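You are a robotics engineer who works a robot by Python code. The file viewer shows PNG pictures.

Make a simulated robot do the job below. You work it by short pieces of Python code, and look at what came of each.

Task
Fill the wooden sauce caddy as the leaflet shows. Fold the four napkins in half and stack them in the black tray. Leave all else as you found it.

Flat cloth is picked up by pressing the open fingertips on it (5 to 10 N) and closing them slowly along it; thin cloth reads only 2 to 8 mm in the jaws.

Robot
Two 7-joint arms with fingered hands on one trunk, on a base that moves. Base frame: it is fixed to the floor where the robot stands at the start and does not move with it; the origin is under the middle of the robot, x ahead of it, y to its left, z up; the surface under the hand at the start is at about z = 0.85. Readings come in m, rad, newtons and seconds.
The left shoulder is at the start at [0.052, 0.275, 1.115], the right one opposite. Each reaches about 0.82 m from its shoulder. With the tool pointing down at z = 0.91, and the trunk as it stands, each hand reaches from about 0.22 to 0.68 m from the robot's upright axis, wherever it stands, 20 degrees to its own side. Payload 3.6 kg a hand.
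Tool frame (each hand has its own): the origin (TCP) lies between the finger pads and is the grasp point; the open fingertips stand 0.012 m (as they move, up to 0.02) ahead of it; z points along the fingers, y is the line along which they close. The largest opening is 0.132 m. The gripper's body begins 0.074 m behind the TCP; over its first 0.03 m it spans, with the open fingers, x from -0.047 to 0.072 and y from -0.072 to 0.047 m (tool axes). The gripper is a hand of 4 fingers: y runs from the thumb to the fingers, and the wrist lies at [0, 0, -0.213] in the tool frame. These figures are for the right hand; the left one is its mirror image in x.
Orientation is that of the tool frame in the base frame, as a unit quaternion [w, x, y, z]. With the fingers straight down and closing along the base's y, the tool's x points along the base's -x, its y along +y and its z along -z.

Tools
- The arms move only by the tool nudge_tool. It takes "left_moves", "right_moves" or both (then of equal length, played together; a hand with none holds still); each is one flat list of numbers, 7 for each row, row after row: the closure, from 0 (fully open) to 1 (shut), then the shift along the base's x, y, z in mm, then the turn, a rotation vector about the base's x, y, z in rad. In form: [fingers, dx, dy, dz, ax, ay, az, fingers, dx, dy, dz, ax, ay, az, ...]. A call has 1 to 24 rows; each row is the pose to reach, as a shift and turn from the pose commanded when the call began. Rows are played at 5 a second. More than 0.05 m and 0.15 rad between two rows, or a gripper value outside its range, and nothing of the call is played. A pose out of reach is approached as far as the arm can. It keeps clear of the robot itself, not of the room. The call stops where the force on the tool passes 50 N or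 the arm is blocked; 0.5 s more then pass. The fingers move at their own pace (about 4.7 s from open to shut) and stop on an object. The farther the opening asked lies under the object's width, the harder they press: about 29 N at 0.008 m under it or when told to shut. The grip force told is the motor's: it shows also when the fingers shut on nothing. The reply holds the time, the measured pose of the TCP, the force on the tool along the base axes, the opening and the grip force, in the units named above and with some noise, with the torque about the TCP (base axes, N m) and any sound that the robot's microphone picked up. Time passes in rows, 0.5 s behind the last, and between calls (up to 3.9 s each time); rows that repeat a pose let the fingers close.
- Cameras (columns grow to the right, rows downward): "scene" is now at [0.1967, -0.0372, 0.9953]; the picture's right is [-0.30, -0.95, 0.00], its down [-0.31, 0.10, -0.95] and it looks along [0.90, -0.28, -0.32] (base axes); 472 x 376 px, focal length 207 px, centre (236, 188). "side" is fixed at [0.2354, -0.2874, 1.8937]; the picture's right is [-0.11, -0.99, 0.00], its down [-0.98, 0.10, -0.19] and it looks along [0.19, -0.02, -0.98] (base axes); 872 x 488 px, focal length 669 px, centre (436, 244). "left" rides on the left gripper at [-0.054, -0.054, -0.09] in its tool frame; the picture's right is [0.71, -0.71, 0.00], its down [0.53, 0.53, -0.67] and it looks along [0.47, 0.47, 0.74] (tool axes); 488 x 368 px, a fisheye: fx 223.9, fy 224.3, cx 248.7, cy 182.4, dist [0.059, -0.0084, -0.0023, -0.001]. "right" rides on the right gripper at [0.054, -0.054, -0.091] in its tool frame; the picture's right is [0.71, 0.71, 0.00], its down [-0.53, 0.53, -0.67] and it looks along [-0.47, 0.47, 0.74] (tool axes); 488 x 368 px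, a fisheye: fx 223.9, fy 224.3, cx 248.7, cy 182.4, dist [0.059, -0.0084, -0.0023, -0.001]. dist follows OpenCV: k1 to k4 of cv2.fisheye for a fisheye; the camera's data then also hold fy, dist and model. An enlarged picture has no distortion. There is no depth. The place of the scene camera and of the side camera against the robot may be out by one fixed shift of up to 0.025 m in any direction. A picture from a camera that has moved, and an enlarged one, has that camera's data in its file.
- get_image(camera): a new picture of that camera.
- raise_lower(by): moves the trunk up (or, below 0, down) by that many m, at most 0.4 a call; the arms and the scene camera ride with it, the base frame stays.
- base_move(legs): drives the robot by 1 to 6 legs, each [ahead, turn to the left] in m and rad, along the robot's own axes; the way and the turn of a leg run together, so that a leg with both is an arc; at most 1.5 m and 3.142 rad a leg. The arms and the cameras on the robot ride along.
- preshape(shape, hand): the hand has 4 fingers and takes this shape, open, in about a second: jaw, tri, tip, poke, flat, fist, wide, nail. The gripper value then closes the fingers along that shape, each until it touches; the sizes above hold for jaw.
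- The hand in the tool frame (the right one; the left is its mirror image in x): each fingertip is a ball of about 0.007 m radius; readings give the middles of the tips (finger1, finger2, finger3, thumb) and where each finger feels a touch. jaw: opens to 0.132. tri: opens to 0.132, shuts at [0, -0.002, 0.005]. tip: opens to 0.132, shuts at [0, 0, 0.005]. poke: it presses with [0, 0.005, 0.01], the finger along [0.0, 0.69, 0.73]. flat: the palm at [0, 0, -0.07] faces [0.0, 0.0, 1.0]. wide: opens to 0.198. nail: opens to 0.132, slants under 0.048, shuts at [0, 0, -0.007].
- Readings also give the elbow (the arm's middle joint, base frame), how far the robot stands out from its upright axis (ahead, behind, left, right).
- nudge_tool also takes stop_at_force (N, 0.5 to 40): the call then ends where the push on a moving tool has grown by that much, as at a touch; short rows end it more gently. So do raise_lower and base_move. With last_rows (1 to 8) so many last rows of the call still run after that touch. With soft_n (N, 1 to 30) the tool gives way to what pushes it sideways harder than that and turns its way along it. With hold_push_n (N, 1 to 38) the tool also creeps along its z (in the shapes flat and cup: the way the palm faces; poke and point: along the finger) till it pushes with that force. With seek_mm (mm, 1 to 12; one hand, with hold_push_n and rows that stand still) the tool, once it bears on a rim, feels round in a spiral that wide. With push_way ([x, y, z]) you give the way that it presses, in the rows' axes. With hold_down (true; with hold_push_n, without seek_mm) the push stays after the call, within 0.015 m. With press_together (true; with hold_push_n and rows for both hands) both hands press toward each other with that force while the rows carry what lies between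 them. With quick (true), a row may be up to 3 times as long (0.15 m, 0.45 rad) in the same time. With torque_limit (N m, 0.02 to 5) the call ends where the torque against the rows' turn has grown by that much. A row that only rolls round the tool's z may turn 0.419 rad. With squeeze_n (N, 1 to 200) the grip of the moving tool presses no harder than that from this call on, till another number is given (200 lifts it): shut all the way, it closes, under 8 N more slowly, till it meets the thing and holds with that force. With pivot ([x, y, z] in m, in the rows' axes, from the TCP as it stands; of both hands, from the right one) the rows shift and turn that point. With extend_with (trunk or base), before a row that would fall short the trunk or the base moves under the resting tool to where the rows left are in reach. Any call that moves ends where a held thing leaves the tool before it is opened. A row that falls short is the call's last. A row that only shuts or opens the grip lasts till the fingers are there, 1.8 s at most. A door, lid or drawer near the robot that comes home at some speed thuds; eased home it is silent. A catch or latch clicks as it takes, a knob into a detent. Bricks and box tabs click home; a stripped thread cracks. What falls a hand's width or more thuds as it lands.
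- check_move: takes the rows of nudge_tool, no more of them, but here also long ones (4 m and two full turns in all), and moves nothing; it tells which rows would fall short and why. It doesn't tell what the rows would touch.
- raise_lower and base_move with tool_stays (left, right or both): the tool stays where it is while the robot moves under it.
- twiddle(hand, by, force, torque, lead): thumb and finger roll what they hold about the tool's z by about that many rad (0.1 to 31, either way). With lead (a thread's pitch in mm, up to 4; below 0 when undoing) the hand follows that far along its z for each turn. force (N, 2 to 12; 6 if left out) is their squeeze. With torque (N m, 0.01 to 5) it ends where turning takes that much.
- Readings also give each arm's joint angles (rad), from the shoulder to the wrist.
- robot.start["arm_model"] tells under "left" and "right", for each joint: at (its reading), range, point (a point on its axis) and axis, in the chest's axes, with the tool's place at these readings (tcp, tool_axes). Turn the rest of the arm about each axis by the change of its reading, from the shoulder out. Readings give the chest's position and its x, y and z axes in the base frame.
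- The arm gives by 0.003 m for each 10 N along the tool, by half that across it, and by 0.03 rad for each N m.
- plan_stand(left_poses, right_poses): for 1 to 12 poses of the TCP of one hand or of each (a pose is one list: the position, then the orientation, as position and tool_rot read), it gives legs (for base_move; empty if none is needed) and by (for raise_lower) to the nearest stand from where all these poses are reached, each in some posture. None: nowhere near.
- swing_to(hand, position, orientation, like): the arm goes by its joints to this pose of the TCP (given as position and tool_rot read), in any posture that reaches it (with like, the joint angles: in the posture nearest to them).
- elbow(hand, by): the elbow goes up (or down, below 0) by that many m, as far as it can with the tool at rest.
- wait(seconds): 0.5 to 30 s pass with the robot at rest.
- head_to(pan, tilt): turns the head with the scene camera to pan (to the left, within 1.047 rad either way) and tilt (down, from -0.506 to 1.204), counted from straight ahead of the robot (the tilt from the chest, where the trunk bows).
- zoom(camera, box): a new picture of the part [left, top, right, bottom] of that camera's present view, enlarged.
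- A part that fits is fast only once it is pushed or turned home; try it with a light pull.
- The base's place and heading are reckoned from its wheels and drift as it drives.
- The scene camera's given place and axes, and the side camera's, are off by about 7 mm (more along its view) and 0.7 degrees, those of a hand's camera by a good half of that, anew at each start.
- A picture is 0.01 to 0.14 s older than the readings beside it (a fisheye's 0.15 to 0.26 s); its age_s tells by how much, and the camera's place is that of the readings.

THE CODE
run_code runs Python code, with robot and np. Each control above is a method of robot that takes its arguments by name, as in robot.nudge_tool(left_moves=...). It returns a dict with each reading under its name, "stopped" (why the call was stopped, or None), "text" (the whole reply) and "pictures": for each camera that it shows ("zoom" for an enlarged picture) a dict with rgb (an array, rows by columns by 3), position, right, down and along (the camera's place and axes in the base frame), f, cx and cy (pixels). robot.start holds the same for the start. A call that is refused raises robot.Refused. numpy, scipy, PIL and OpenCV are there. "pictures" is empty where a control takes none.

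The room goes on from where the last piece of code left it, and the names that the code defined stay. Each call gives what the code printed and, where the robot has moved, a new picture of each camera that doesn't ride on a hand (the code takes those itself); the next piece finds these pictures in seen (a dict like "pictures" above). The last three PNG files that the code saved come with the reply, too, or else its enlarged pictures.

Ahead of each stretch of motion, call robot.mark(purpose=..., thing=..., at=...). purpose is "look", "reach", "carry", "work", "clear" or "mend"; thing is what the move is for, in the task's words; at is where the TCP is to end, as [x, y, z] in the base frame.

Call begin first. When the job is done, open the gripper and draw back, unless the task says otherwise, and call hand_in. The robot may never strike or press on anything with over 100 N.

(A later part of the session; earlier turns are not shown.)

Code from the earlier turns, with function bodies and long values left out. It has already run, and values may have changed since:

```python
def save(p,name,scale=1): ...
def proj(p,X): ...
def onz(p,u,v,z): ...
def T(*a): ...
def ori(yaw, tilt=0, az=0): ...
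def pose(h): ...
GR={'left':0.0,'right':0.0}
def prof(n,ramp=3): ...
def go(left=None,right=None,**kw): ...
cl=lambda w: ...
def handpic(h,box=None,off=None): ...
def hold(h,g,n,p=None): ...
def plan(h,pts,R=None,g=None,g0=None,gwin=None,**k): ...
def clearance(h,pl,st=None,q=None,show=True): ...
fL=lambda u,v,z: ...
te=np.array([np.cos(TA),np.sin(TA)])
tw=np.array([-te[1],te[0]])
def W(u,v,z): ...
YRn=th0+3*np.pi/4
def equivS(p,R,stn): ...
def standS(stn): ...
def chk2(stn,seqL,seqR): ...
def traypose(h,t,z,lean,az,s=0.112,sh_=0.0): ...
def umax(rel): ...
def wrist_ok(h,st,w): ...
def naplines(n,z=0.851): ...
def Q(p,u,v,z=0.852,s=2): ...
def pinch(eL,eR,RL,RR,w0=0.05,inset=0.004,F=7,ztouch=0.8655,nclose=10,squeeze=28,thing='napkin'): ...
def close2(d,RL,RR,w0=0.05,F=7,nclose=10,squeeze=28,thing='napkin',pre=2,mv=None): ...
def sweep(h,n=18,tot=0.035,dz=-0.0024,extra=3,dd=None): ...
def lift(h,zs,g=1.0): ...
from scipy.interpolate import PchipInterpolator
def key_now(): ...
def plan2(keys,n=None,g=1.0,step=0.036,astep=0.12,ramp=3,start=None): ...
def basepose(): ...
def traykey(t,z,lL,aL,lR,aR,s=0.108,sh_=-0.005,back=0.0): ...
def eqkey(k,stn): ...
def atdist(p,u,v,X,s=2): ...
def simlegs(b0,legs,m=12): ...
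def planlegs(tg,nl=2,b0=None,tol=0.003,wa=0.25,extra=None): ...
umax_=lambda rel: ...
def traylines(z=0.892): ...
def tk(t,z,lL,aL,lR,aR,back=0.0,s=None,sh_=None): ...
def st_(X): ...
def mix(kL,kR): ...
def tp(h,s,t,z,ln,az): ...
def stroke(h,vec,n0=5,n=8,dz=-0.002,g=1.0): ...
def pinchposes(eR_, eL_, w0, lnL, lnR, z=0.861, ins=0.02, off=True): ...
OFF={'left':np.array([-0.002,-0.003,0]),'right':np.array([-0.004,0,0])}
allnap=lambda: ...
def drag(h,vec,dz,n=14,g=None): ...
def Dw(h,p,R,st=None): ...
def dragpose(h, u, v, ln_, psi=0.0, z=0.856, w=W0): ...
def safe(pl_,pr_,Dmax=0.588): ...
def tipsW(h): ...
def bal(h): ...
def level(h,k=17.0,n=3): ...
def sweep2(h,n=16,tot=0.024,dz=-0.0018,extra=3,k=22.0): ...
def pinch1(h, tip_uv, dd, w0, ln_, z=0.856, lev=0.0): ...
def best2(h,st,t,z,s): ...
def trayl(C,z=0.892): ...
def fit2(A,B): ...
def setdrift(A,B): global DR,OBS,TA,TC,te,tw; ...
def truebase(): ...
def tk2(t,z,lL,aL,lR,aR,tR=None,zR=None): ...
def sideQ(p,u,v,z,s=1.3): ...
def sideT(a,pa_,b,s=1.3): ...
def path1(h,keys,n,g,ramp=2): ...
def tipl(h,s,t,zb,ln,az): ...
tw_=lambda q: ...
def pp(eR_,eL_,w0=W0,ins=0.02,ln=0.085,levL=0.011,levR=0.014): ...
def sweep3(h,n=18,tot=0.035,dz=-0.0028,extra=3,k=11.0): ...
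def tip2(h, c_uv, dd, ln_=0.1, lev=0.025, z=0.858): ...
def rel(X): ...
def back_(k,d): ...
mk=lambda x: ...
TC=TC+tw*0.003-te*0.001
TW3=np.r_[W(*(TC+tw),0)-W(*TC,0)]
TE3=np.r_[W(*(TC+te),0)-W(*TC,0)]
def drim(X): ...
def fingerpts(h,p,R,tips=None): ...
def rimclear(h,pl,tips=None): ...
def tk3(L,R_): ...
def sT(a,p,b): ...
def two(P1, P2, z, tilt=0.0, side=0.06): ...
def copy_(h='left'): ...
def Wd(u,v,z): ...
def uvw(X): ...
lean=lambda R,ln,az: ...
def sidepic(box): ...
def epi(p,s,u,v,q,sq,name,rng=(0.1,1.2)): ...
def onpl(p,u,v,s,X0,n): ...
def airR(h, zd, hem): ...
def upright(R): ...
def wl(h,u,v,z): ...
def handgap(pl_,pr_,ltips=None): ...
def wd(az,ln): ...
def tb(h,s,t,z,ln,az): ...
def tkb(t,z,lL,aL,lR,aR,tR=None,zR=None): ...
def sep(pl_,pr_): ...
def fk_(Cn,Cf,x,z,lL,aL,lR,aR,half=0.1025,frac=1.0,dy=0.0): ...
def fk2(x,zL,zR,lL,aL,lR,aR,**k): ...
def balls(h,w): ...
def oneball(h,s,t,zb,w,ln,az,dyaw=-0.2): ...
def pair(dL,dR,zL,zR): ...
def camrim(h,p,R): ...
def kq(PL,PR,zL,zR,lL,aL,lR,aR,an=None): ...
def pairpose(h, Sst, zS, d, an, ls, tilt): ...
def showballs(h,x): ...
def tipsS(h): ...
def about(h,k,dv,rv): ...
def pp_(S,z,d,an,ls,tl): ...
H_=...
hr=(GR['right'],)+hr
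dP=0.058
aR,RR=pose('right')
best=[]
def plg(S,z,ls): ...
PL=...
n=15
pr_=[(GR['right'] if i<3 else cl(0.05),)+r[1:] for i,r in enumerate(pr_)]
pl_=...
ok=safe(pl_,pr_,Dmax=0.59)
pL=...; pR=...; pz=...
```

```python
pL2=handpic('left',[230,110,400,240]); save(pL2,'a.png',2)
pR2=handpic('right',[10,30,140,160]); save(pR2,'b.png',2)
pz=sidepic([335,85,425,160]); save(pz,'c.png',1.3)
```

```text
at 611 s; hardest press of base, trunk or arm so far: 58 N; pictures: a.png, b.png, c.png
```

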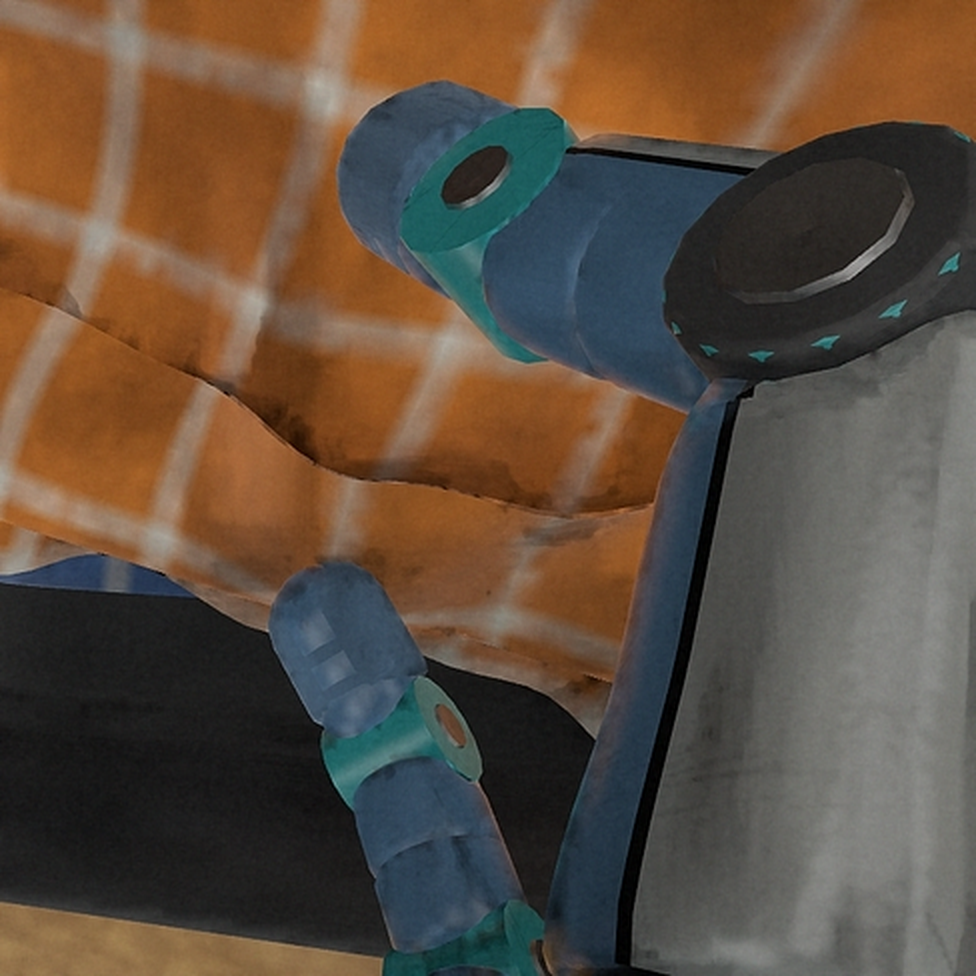

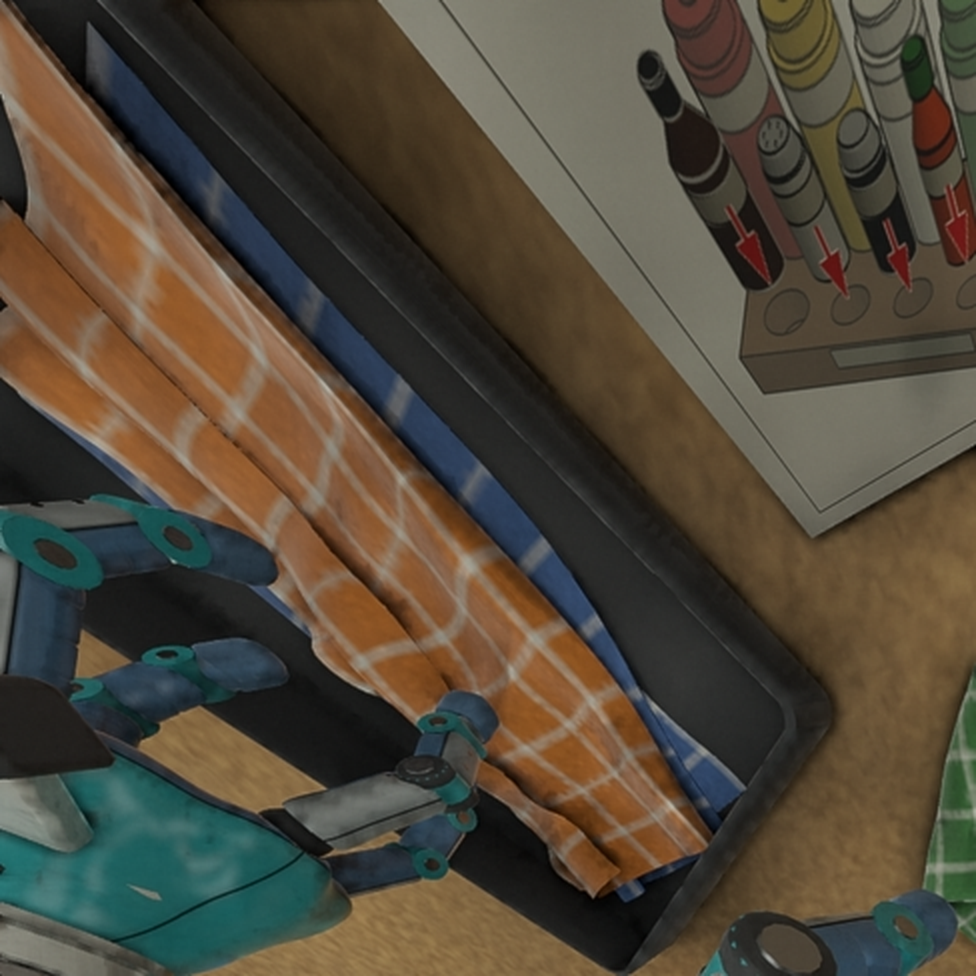

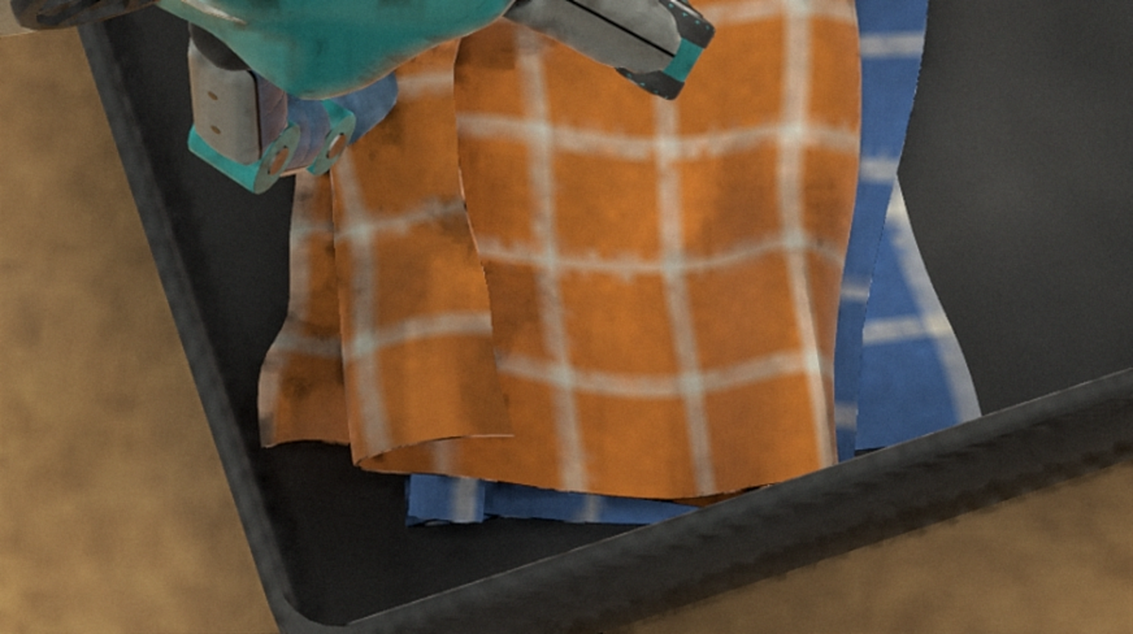

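```python
for nm,a,b in [('e7',(352,478),(455,80)),('e8',(540,512),(465,205)),('top7',(448,340),(542,132)),('top8',(617,395),(550,262)),('c8',(508,622),(358,230))]:
    X,e=T((pL2,2,*a),(pz,1.3,*b)); print(nm,st_(X),X[2].round(4),e)
o=tipsW('left')[2]; print(proj(pL2,o)*2,proj(pz,o)*1.3)
```

```text
e7 [-0.059   0.0374] 0.8816 [0.6 0.6]
e8 [-0.0803  0.0434] 0.8762 [0.1 0.1]
top7 [-0.0694  0.0246] 0.8711 [0.6 0.6]
top8 [-0.09    0.0325] 0.8635 [1.6 1.6]
c8 [-0.0769  0.063 ] 0.8699 [1.1 1.1]
[324.3244 624.2038] [357.2048  95.1203]
at 611 s; hardest press of base, trunk or arm so far: 58 N; pictures: none, as the robot has not moved
```

```python
wS=0.088
def shovel(S,zb,hd,ln=0.78,h='left'):
    e=TE3*np.cos(hd)+TW3*np.sin(hd); psi=np.arctan2(e[1],e[0]); R=ori(psi-np.pi/2,ln,psi)      # thumb trails and is lowest
    c_=TC+te*S[0]+tw*S[1]; return cl(wS),W(c_[0],c_[1],zb+0.007)-R.apply(balls(h,wS)[3])-OFF[h],R
s0=shovel([-0.075,0.028],0.859,0.8); showballs('left',s0)
SP=[shovel([-0.072,0.042],0.861,0.8),shovel([-0.069,0.055],0.865,0.75),shovel([-0.064,0.068],0.867,0.6),shovel([-0.04,0.064],0.866,0.25),shovel([-0.005,0.054],0.864,-0.05)]
SP2=[shovel([0.04,0.038],0.862,-0.2),shovel([0.08,0.027],0.861,-0.2),shovel([0.095,0.04],0.862,-0.15)]
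for k in SP+SP2: showballs('left',k)
print(rimclear('left',[s0]+SP+SP2,balls('left',wS))); print(clearance('left',[s0]+SP+SP2,show=False))
aL,RL=pose('left')
pl_=path1('left',[(aL+[0,0,0.012],RL),(s0[1]+[0,0,0.03],s0[2]),(s0[1]+[0,0,0.006],s0[2])],10,s0[0])
print([round(float(min((p+R.apply(balls('left',wS)))[:,2]))-0.007,3) for _,p,R in pl_])
ok=safe(pl_,None)
```

```text
left [(-0.013, 0.018, 0.8949), (-0.024, 0.08, 0.9307), (-0.086, 0.09, 0.8949), (-0.075, 0.028, 0.859)] 0.552 0.023
left [(-0.01, 0.032, 0.8969), (-0.022, 0.094, 0.9327), (-0.083, 0.104, 0.8969), (-0.072, 0.042, 0.861)] 0.542 0.033
left [(-0.008, 0.042, 0.9009), (-0.016, 0.104, 0.9367), (-0.077, 0.117, 0.9009), (-0.069, 0.055, 0.865)] 0.527 0.045
left [(-0.005, 0.046, 0.9029), (-0.004, 0.109, 0.9387), (-0.063, 0.131, 0.9029), (-0.064, 0.068, 0.867)] 0.502 0.053
left [(0.008, 0.024, 0.9019), (0.03, 0.082, 0.9377), (-0.018, 0.122, 0.9019), (-0.04, 0.064, 0.866)] 0.482 0.047
left [(0.029, 0.001, 0.8999), (0.067, 0.05, 0.9357), (0.034, 0.103, 0.8999), (-0.005, 0.054, 0.864)] 0.487 0.057
left [(0.065, -0.019, 0.8979), (0.111, 0.024, 0.9337), (0.086, 0.081, 0.8979), (0.04, 0.038, 0.862)] 0.52 0.076
left [(0.105, -0.03, 0.8969), (0.151, 0.013, 0.9327), (0.126, 0.07, 0.8969), (0.08, 0.027, 0.861)] 0.557 0.065
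left [(0.123, -0.016, 0.8979), (0.167, 0.029, 0.9337), (0.138, 0.085, 0.8979), (0.095, 0.04, 0.862)] 0.564 0.073
[0.005 0.005 0.013 0.02  0.017 0.008 0.013 0.022 0.01 ]
(array([ 1.5077,  0.5542, -1.7958,  0.9419, -2.1177,  0.8517, -1.6683]), array([0.0791, 0.1327, 0.1711, 0.0675]))
[0.884, 0.89, 0.898, 0.903, 0.899, 0.895, 0.891, 0.889, 0.883, 0.865]
left Dmax 0.55 q2min 0.3 clear [0.119 0.137 0.2   0.072] g 0.33 0.33
every row is in reach
at 611 s; hardest press of base, trunk or arm so far: 58 N; pictures: scene, side
```

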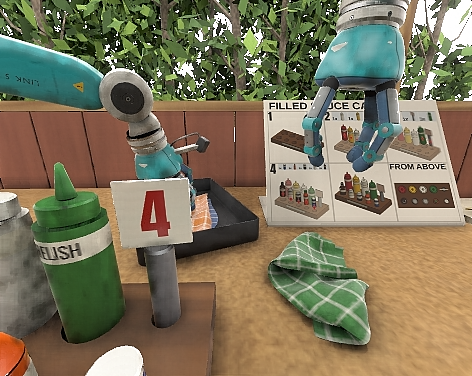

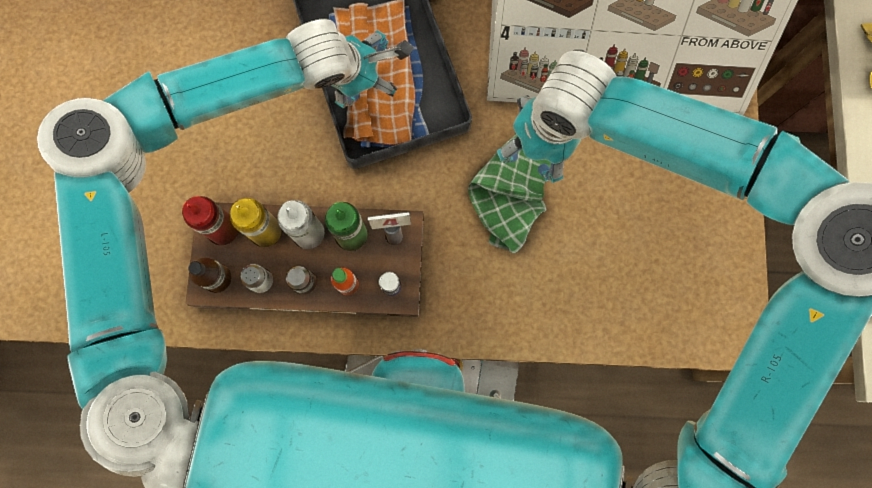

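```python
pl_=path1('left',[(aL+[0,0,0.008],RL),(s0[1]+[0,0,0.022],s0[2])],8,s0[0])+[(s0[0],s0[1]+[0,0,z],s0[2]) for z in(0.012,0.004,0.0)]
hg=handgap(pl_,hold('right',GR['right'],len(pl_)),balls('left',wS)); print(hg)
if hg.min()>0.005 and safe(pl_,None):
    robot.mark(purpose='mend',thing='orange napkin (get under the turned-over hem)',at=[float(x) for x in s0[1]])
    go(pl_,None); tipsS('left')
    pL=handpic('left',[230,50,450,270]); save(pL,'b.png',2)
    pR=handpic('right',[20,50,150,180]); save(pR,'c.png',2)
    pz=sidepic([310,0,440,160]); save(pz,'a.png',1.3)
```

```text
[0.16  0.158 0.153 0.145 0.123 0.087 0.059 0.047 0.046 0.046 0.045]
left Dmax 0.552 q2min 0.29 clear [0.118 0.137 0.199 0.068] g 0.33 0.33
every row is in reach
Traceback (most recent call last):
  File "code306", line 5, in <module>
    go(pl_,None); tipsS('left')
    ~~^^^^^^^^^^
  File "code25", line 54, in go
    r=robot.nudge_tool(**a,**kw); ST['r']=r
Refused: row 5 steps farther than a row can; nothing moved
at 611 s; hardest press of base, trunk or arm so far: 58 N; pictures: scene, side
```

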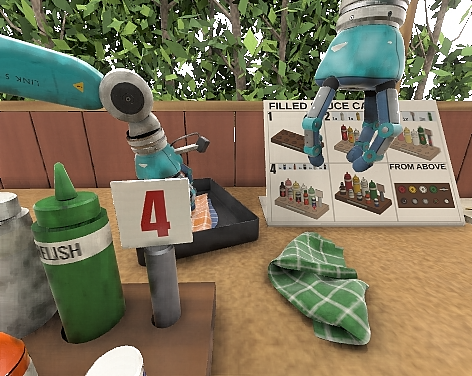

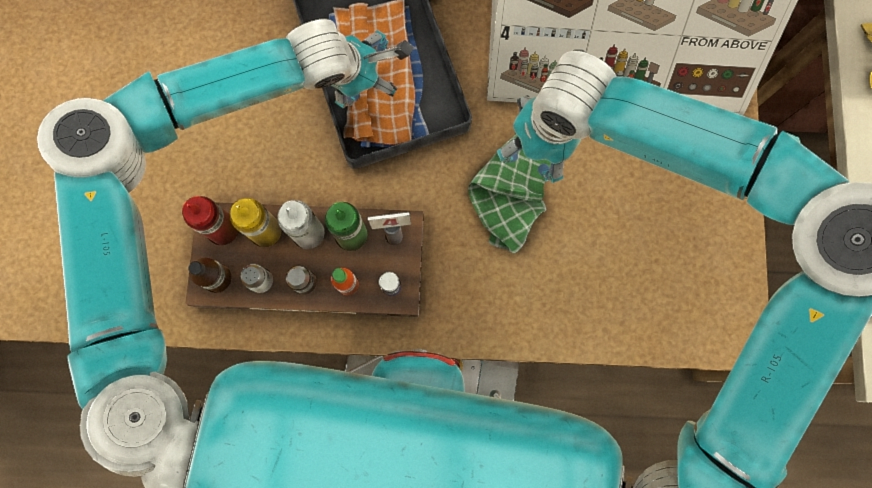

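```python
pl_=path1('left',[(aL+[0,0,0.008],RL),(s0[1]+[0,0,0.022],s0[2])],10,s0[0])+[(s0[0],s0[1]+[0,0,z],s0[2]) for z in(0.012,0.004,0.0)]
go(pl_,None); tipsS('left')
pL=handpic('left',[230,50,450,270]); save(pL,'b.png',2)
pR=handpic('right',[20,50,150,180]); save(pR,'c.png',2)
pz=sidepic([310,0,440,160]); save(pz,'a.png',1.3)
```

```text
Traceback (most recent call last):
  File "code307", line 2, in <module>
    go(pl_,None); tipsS('left')
    ~~^^^^^^^^^^
  File "code25", line 54, in go
    r=robot.nudge_tool(**a,**kw); ST['r']=r
Refused: row 8 steps farther than a row can; nothing moved
at 611 s; hardest press of base, trunk or arm so far: 58 N; pictures: scene, side
```

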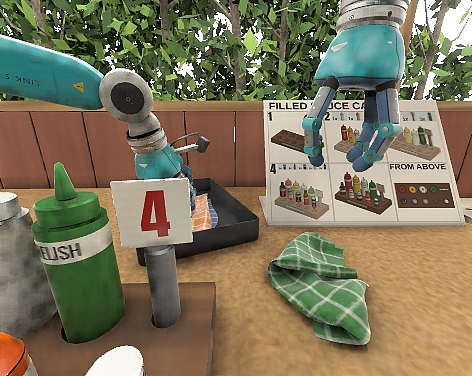

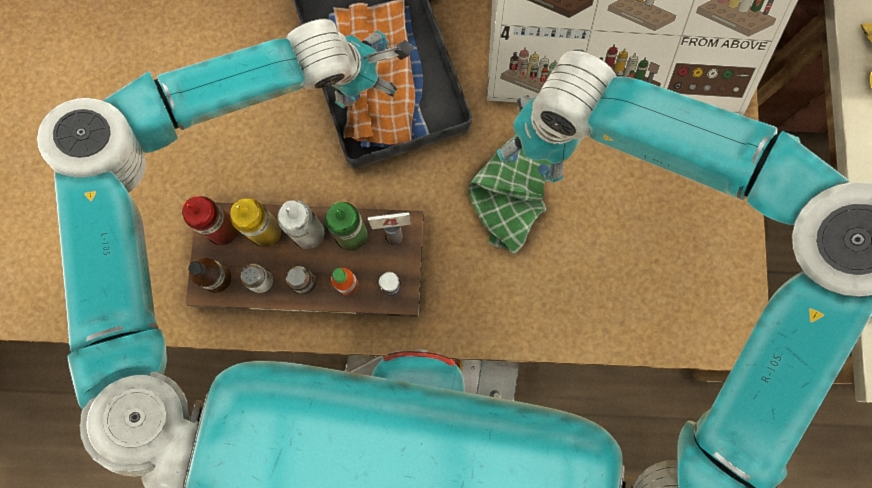

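```python
pl_=plan('left',[s0[1]+[0,0,0.024]],s0[2],s0[0],ramp=1)+[(s0[0],s0[1]+[0,0,z],s0[2]) for z in(0.012,0.004,0.0)]
print([round(float(min((p+R.apply(balls('left',wS)))[:,2]))-0.007,3) for _,p,R in pl_],rimclear('left',pl_,balls('left',wS)))
go(pl_,None); tipsS('left')
pL=handpic('left',[230,50,450,270]); save(pL,'b.png',2)
pR=handpic('right',[20,50,150,180]); save(pR,'c.png',2)
pz=sidepic([310,0,440,160]); save(pz,'a.png',1.3)
```

```text
[0.876, 0.882, 0.886, 0.884, 0.884, 0.883, 0.883, 0.883, 0.871, 0.863, 0.859] [0.017 0.016 0.013 0.012 0.015 0.019 0.024 0.028 0.016 0.009 0.005]
left t 613.4 pos [0.6991, -0.1822, 0.906] zdir [ 0.324  0.622 -0.713] yaw -0.487 F [-0.5, 0.2, 0.4] w 0.0864 grip 0.1 q [1.555, 0.3, -1.703, 1.047, -1.923, 1.74, -0.759]
left joints allow a turn about the tool's z of: [2.269, -3.84]
hardest press of base, trunk or arm so far: 58 N
stops so far: 2
left [(-0.0149, 0.0198, 0.8957), (-0.0248, 0.0791, 0.9301), (-0.0857, 0.0896, 0.8951), (-0.0749, 0.0281, 0.8597)] [-0.1  0.2  0.1]
at 613 s; hardest press of base, trunk or arm so far: 58 N; pictures: scene, side, b.png, c.png, a.png
```

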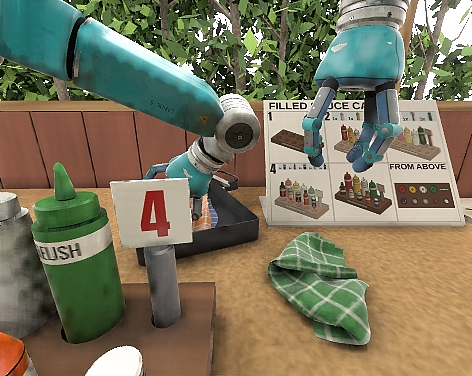

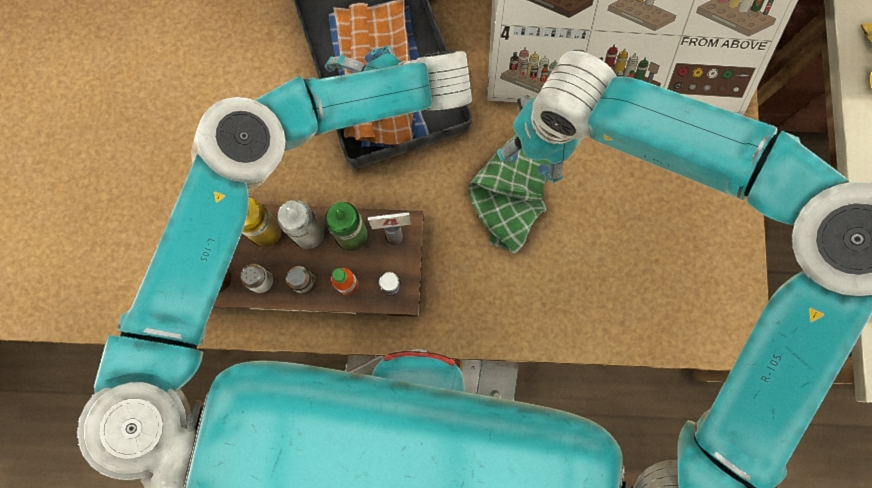

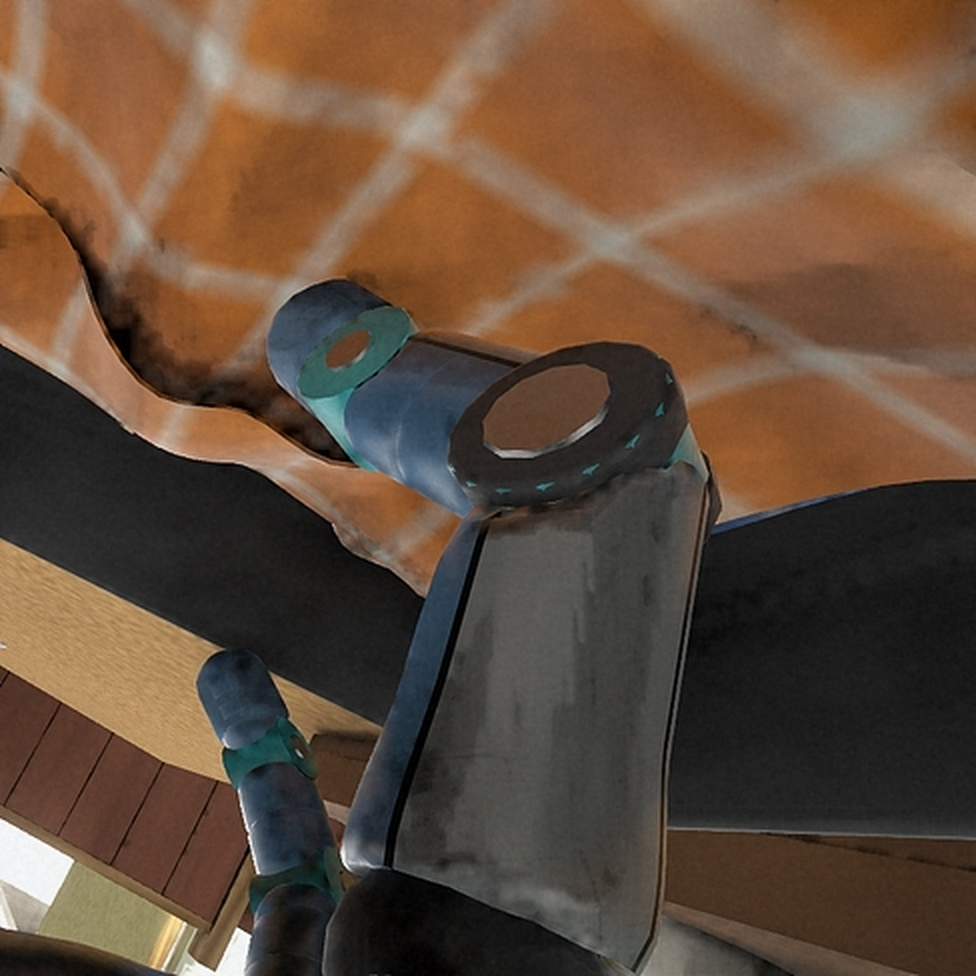

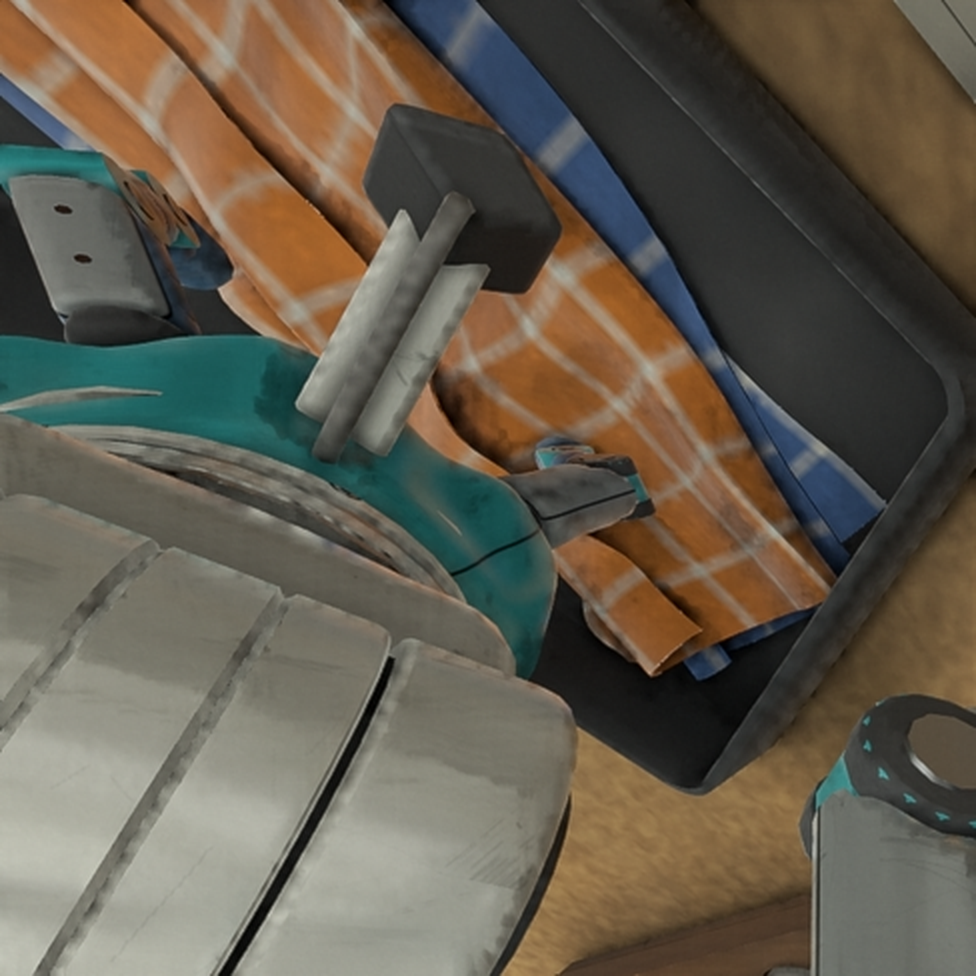

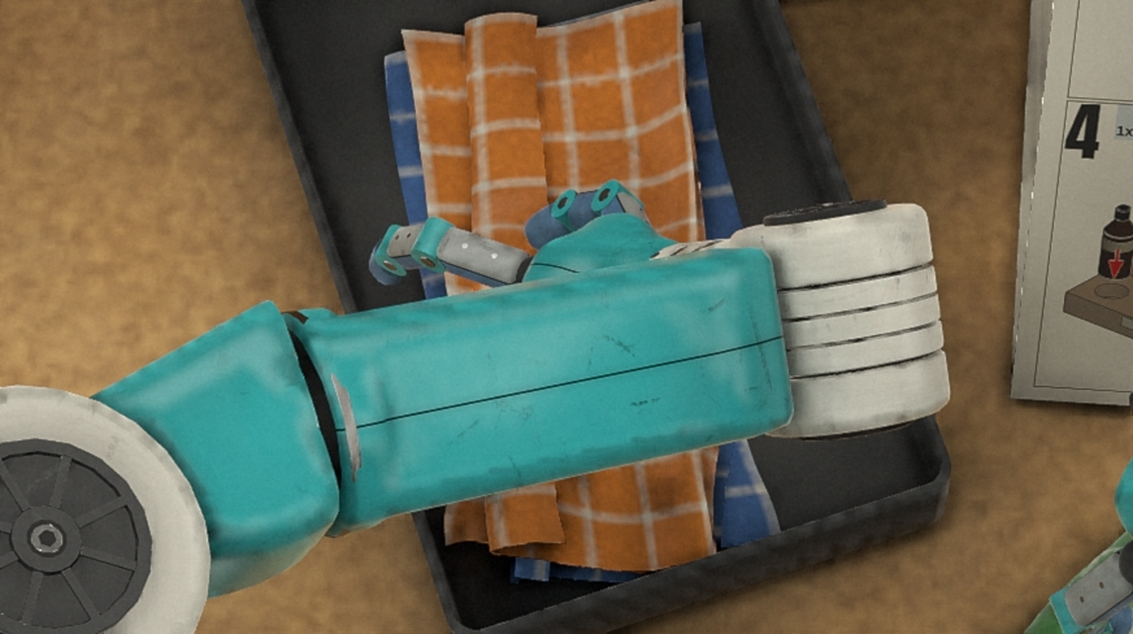

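```python
def shovelpath(keys,n,ramp=2):
    K_=np.array(keys,float); s=np.r_[0,np.cumsum(np.maximum(np.linalg.norm(np.diff(K_[:,:3],axis=0),axis=1),0.07*np.abs(np.diff(K_[:,3]))))]
    I=PchipInterpolator(s,K_); return [shovel(I(f*s[-1])[:2],*I(f*s[-1])[2:]) for f in prof(n,ramp)]
pl_=shovelpath([[-0.075,0.028,0.8595,0.8],[-0.072,0.042,0.861,0.8],[-0.07,0.055,0.866,0.75],[-0.068,0.07,0.868,0.6]],9)
print(rimclear('left',pl_,balls('left',wS)))
robot.mark(purpose='mend',thing='orange napkin (lift the hem over)',at=[float(x) for x in pl_[-1][1]])
go(pl_,None); tipsS('left')
pL=handpic('left'); save(pL,'b.png',2)
pR=handpic('right',[20,50,150,180]); save(pR,'c.png',2)
pz=sidepic([310,0,440,160]); save(pz,'a.png',1.3)
```

```text
[0.004 0.004 0.005 0.006 0.011 0.015 0.02  0.02  0.018]
left t 615.6 pos [0.6987, -0.1436, 0.9145] zdir [ 0.441  0.545 -0.713] yaw -0.682 F [-0.4, -0.1, 0.6] w 0.0864 grip 0.0 q [1.578, 0.518, -1.744, 1.412, -2.005, 1.663, -0.759]
left joints allow a turn about the tool's z of: [2.269, -4.014]
hardest press of base, trunk or arm so far: 58 N
stops so far: 2
left [(-0.0112, 0.0502, 0.9043), (-0.0093, 0.1104, 0.9386), (-0.0669, 0.1326, 0.9035), (-0.0684, 0.07, 0.8682)] [ 0.  -0.1  0.3]
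at 616 s; hardest press of base, trunk or arm so far: 58 N; pictures: scene, side, b.png, c.png, a.png
```

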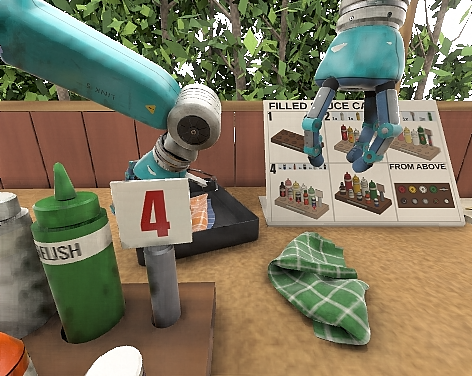

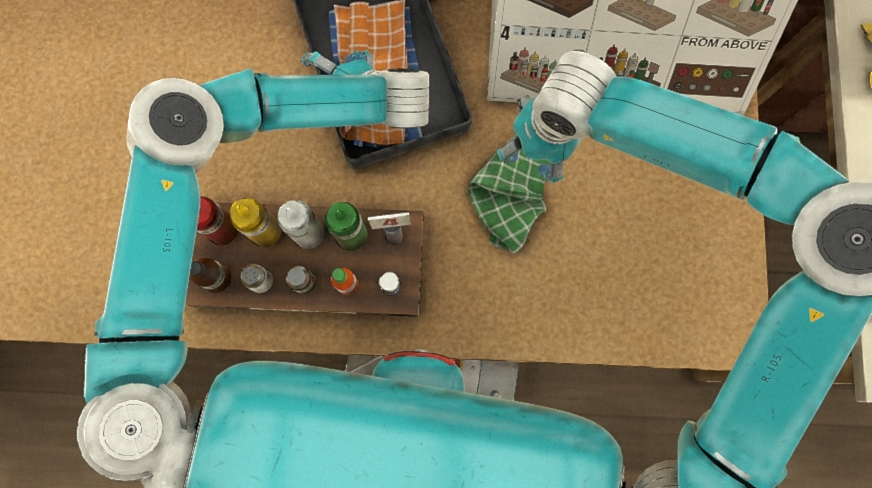

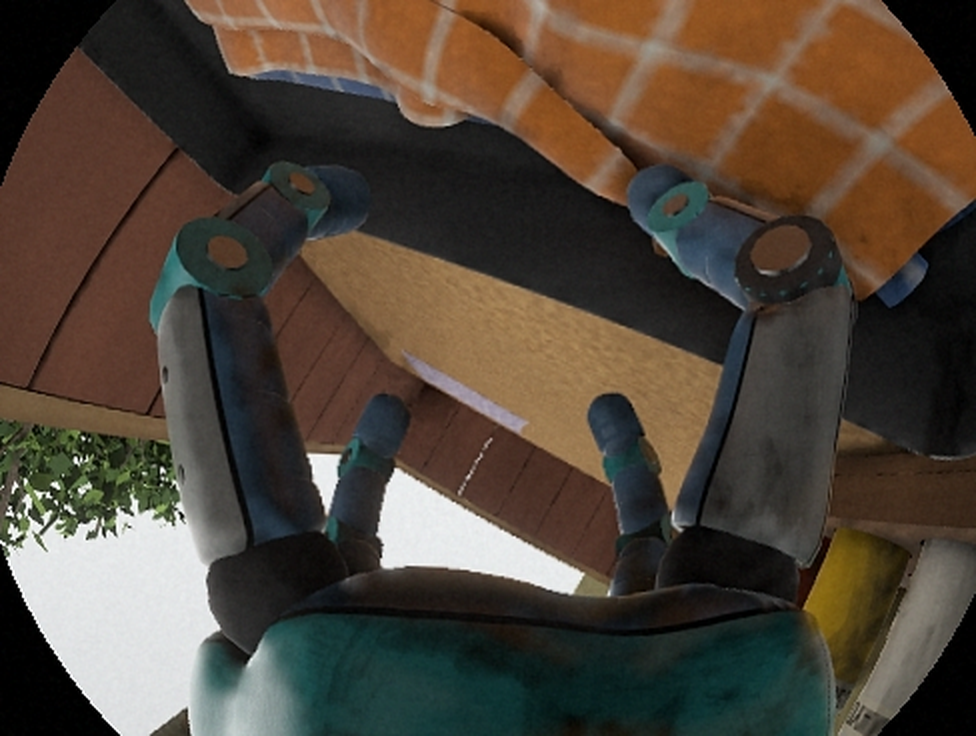

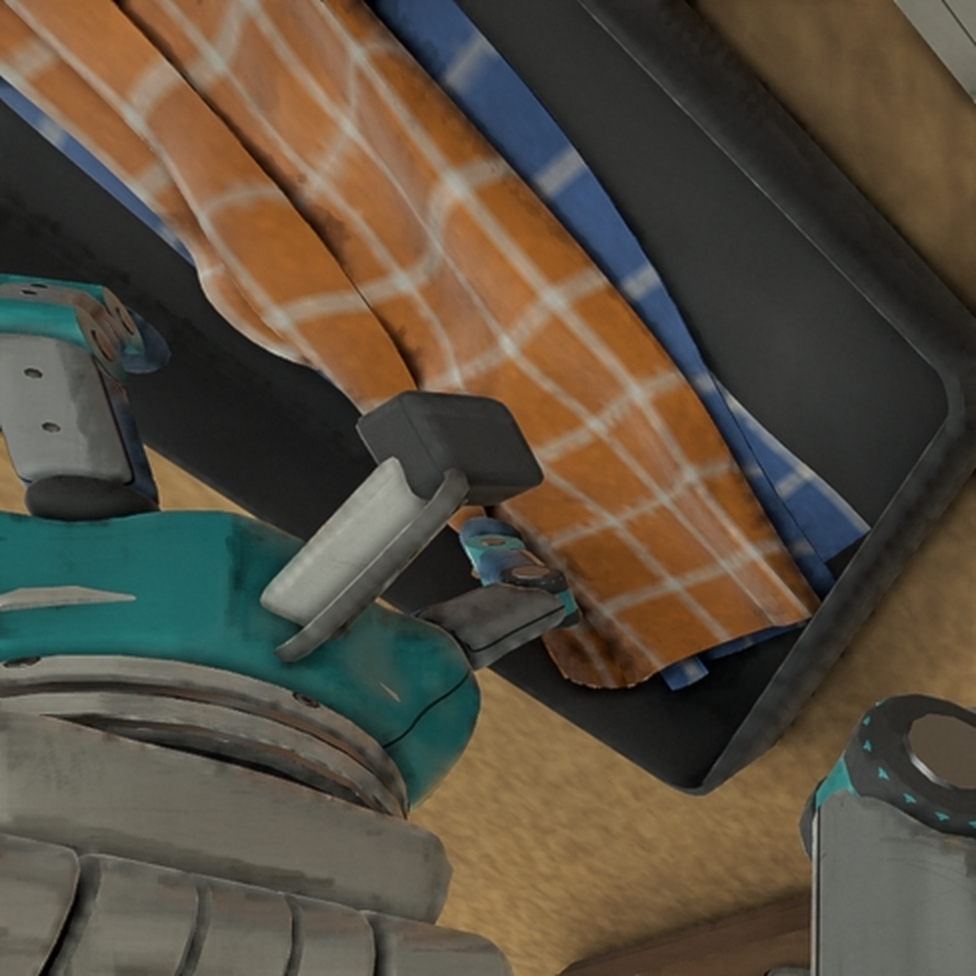

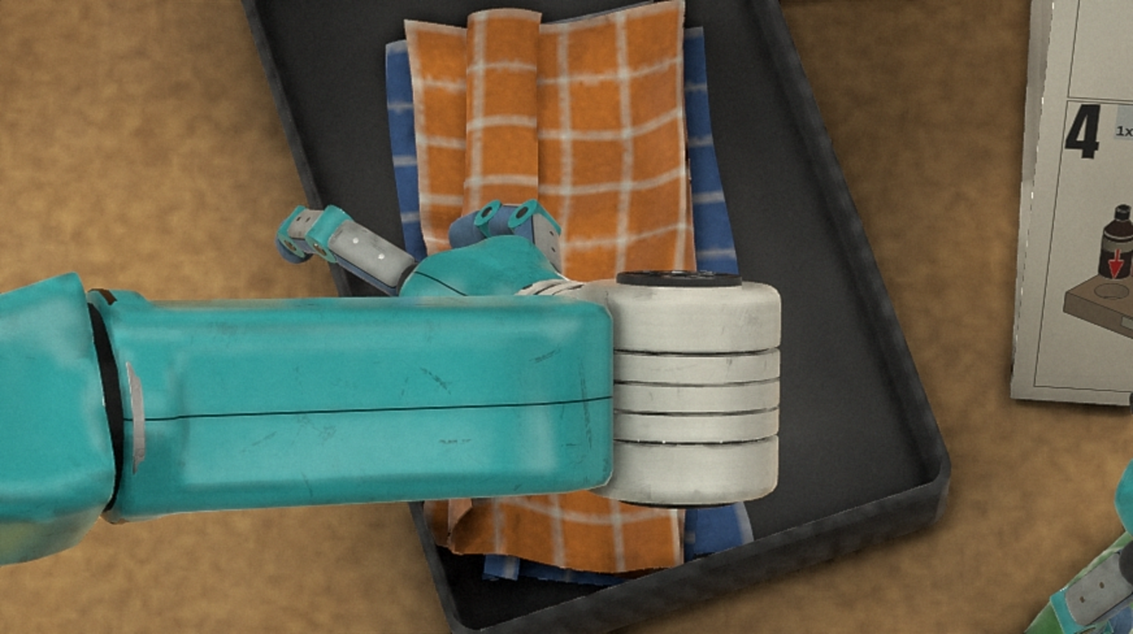

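```python
def shovelpath(keys,n,ramp=2):
    K_=np.array(keys,float); s=np.r_[0,np.cumsum(np.maximum(np.linalg.norm(np.diff(K_[:,:3],axis=0),axis=1),0.07*np.abs(np.diff(K_[:,3:],axis=0)).max(1)))]
    I=PchipInterpolator(s,K_); return [shovel(I(f*s[-1])[:2],*I(f*s[-1])[2:]) for f in prof(n,ramp)]
pl_=shovelpath([[-0.0684,0.07,0.868,0.6,0.78],[-0.068,0.069,0.857,0.6,0.84],[-0.066,0.06,0.8555,0.6,0.84],[-0.062,0.041,0.8555,0.55,0.84]],12)
print(rimclear('left',pl_,balls('left',wS)),camrim('left',*pl_[-1][1:]))
if safe(pl_,None):
    robot.mark(purpose='mend',thing='orange napkin (draw it off the tray wall)',at=[float(x) for x in pl_[-1][1]])
    go(pl_,None); tipsS('left')
    pL=handpic('left'); save(pL,'b.png',2)
    pR=handpic('right',[20,50,150,180]); save(pR,'c.png',2)
    pz=sidepic([310,0,440,160]); save(pz,'a.png',1.3)
```

```text
[0.018 0.018 0.019 0.018 0.015 0.011 0.008 0.005 0.003 0.002 0.001 0.001] (array([-0.1012, -0.0558]), np.float64(0.923), np.float64(0.028))
left Dmax 0.523 q2min 0.39 clear [0.078 0.129 0.179 0.062] g 0.33 0.33
every row is in reach
left t 618.6 pos [0.7131, -0.1717, 0.904] zdir [ 0.498  0.556 -0.665] yaw -0.731 F [-0.2, 0.1, 0.2] w 0.0864 grip 0.2 q [1.573, 0.391, -1.78, 1.258, -2.053, 1.644, -0.813]
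left joints allow a turn about the tool's z of: [2.269, -4.189]
hardest press of base, trunk or arm so far: 58 N
stops so far: 2
left [(-0.0071, 0.0178, 0.8941), (-0.0043, 0.0766, 0.9306), (-0.0587, 0.1029, 0.8932), (-0.0612, 0.0417, 0.8556)] [ 0.2  0.1 -0.1]
at 619 s; hardest press of base, trunk or arm so far: 58 N; pictures: scene, side, b.png, c.png, a.png
```

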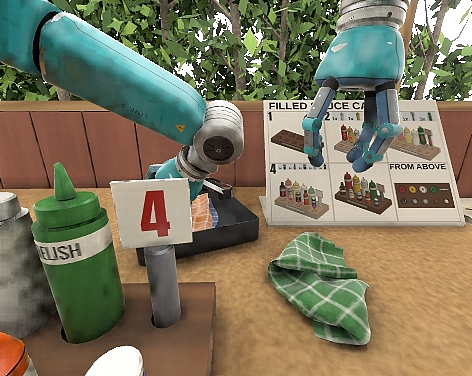

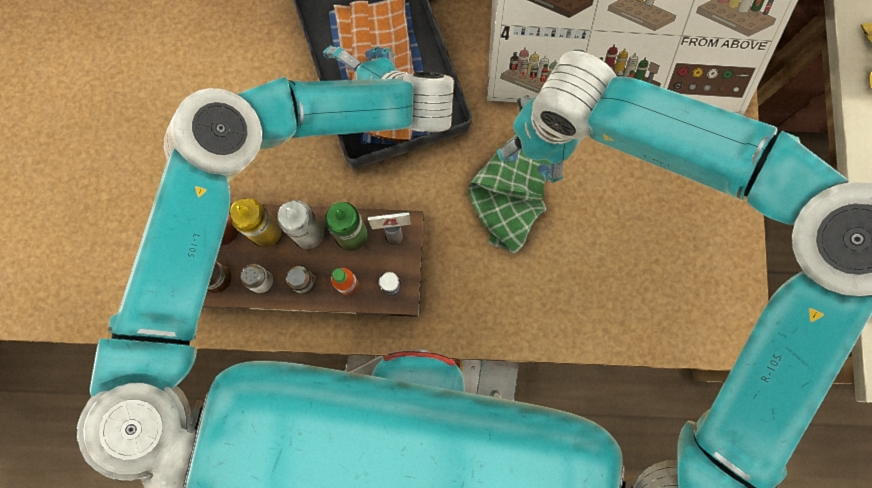

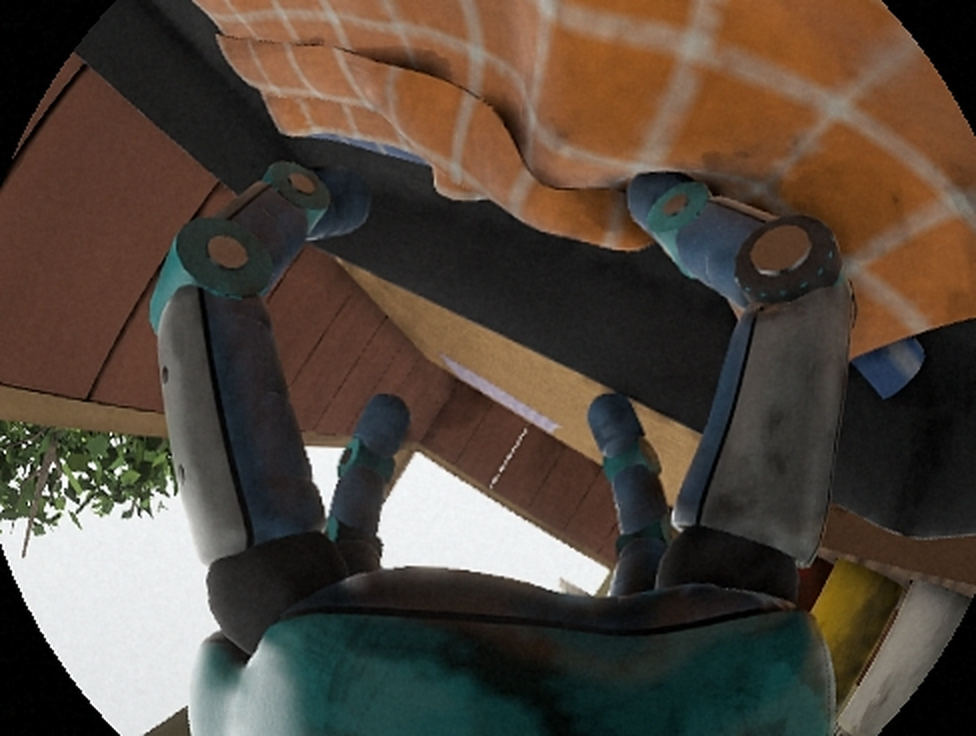

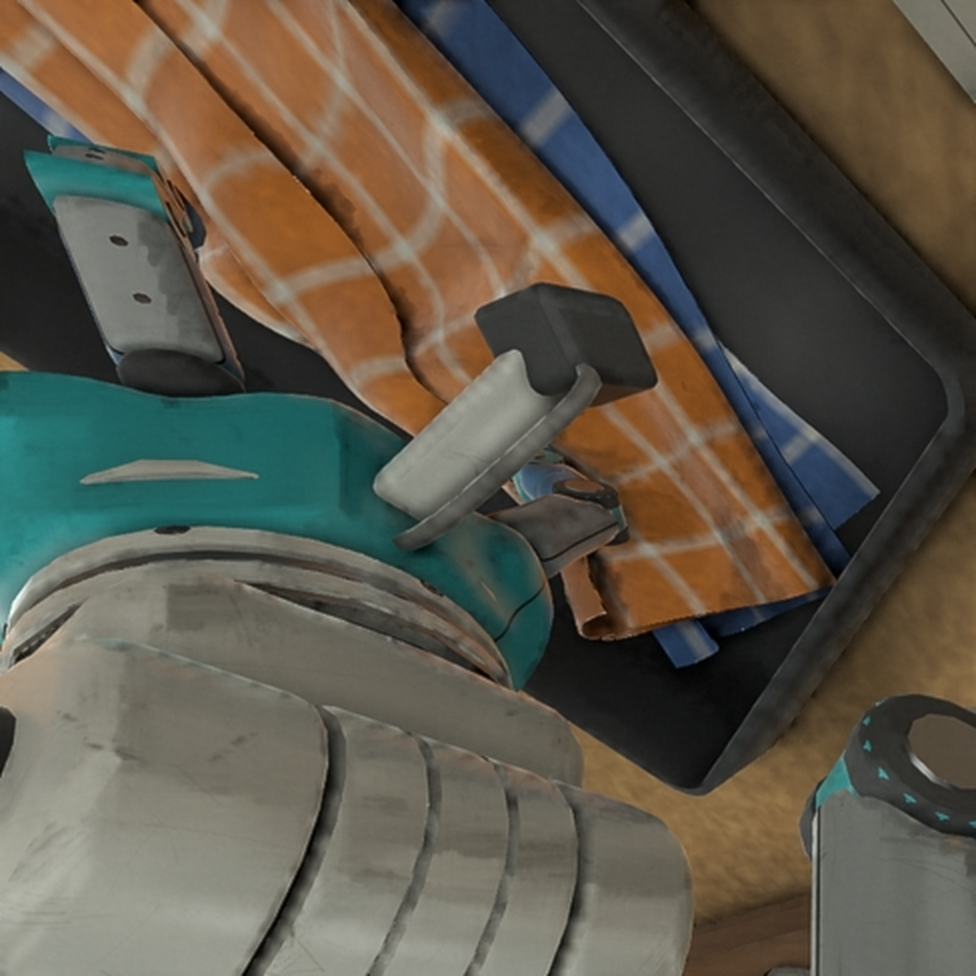

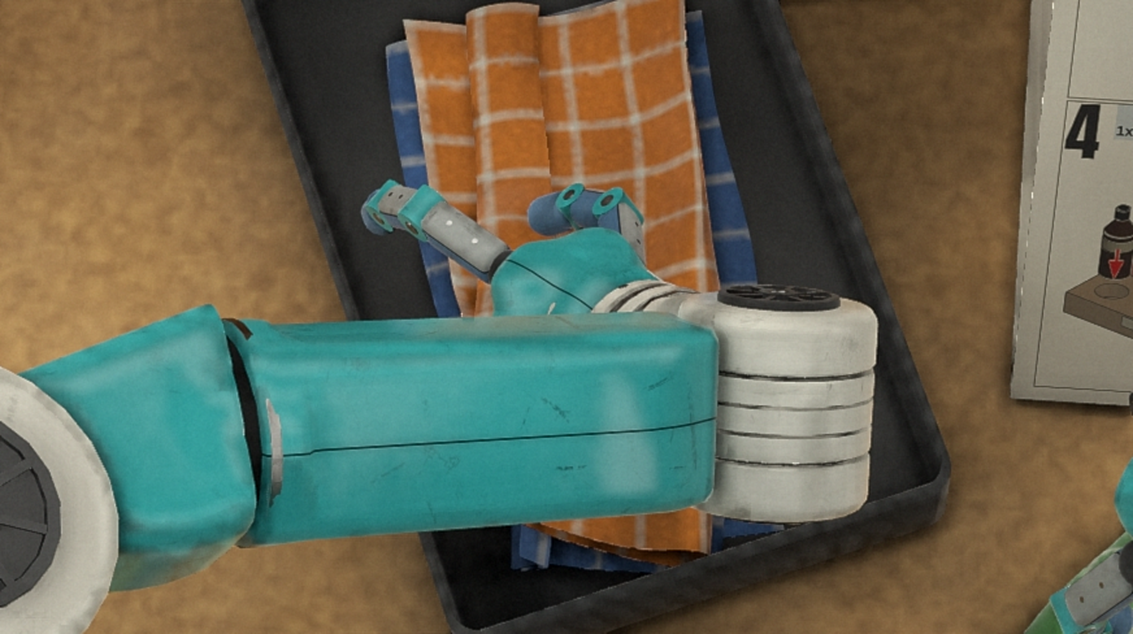

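```python
pl_=shovelpath([[-0.0612,0.0417,0.8556,0.55,0.84],[-0.062,0.039,0.872,0.6,0.82],[-0.064,0.02,0.876,0.75,0.8],[-0.064,0.014,0.867,0.8,0.8]],8)
print(rimclear('left',pl_,balls('left',wS)),camrim('left',*pl_[-1][1:]),handgap(pl_,hold('right',GR['right'],len(pl_)),balls('left',wS)))
if safe(pl_,None):
    robot.mark(purpose='mend',thing='orange napkin (get under the turned-over hem)',at=[float(x) for x in pl_[-1][1]])
    go(pl_,None); tipsS('left')
    pL=handpic('left'); save(pL,'b.png',2)
    pR=handpic('right',[20,50,150,180]); save(pR,'c.png',2)
    pz=sidepic([310,0,440,160]); save(pz,'a.png',1.3)
```

```text
[0.005 0.012 0.017 0.019 0.022 0.025 0.023 0.021] (array([-0.0763, -0.0877]), np.float64(0.938), np.float64(0.024)) [0.062 0.063 0.06  0.056 0.049 0.044 0.041 0.04 ]
left Dmax 0.568 q2min 0.22 clear [0.09  0.143 0.196 0.066] g 0.33 0.33
every row is in reach
left t 620.8 pos [0.7127, -0.1937, 0.9136] zdir [ 0.337  0.635 -0.695] yaw -0.49 F [-0.3, -0.2, 0.4] w 0.0864 grip 0.1 q [1.569, 0.227, -1.717, 0.906, -1.93, 1.733, -0.833]
left joints allow a turn about the tool's z of: [2.094, -4.014]
hardest press of base, trunk or arm so far: 58 N
stops so far: 2
left [(-0.0052, 0.0047, 0.9035), (-0.0155, 0.0635, 0.9387), (-0.0757, 0.075, 0.9027), (-0.0645, 0.014, 0.8665)] [ 0.1 -0.2  0.1]
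at 621 s; hardest press of base, trunk or arm so far: 58 N; pictures: scene, side, b.png, c.png, a.png
```

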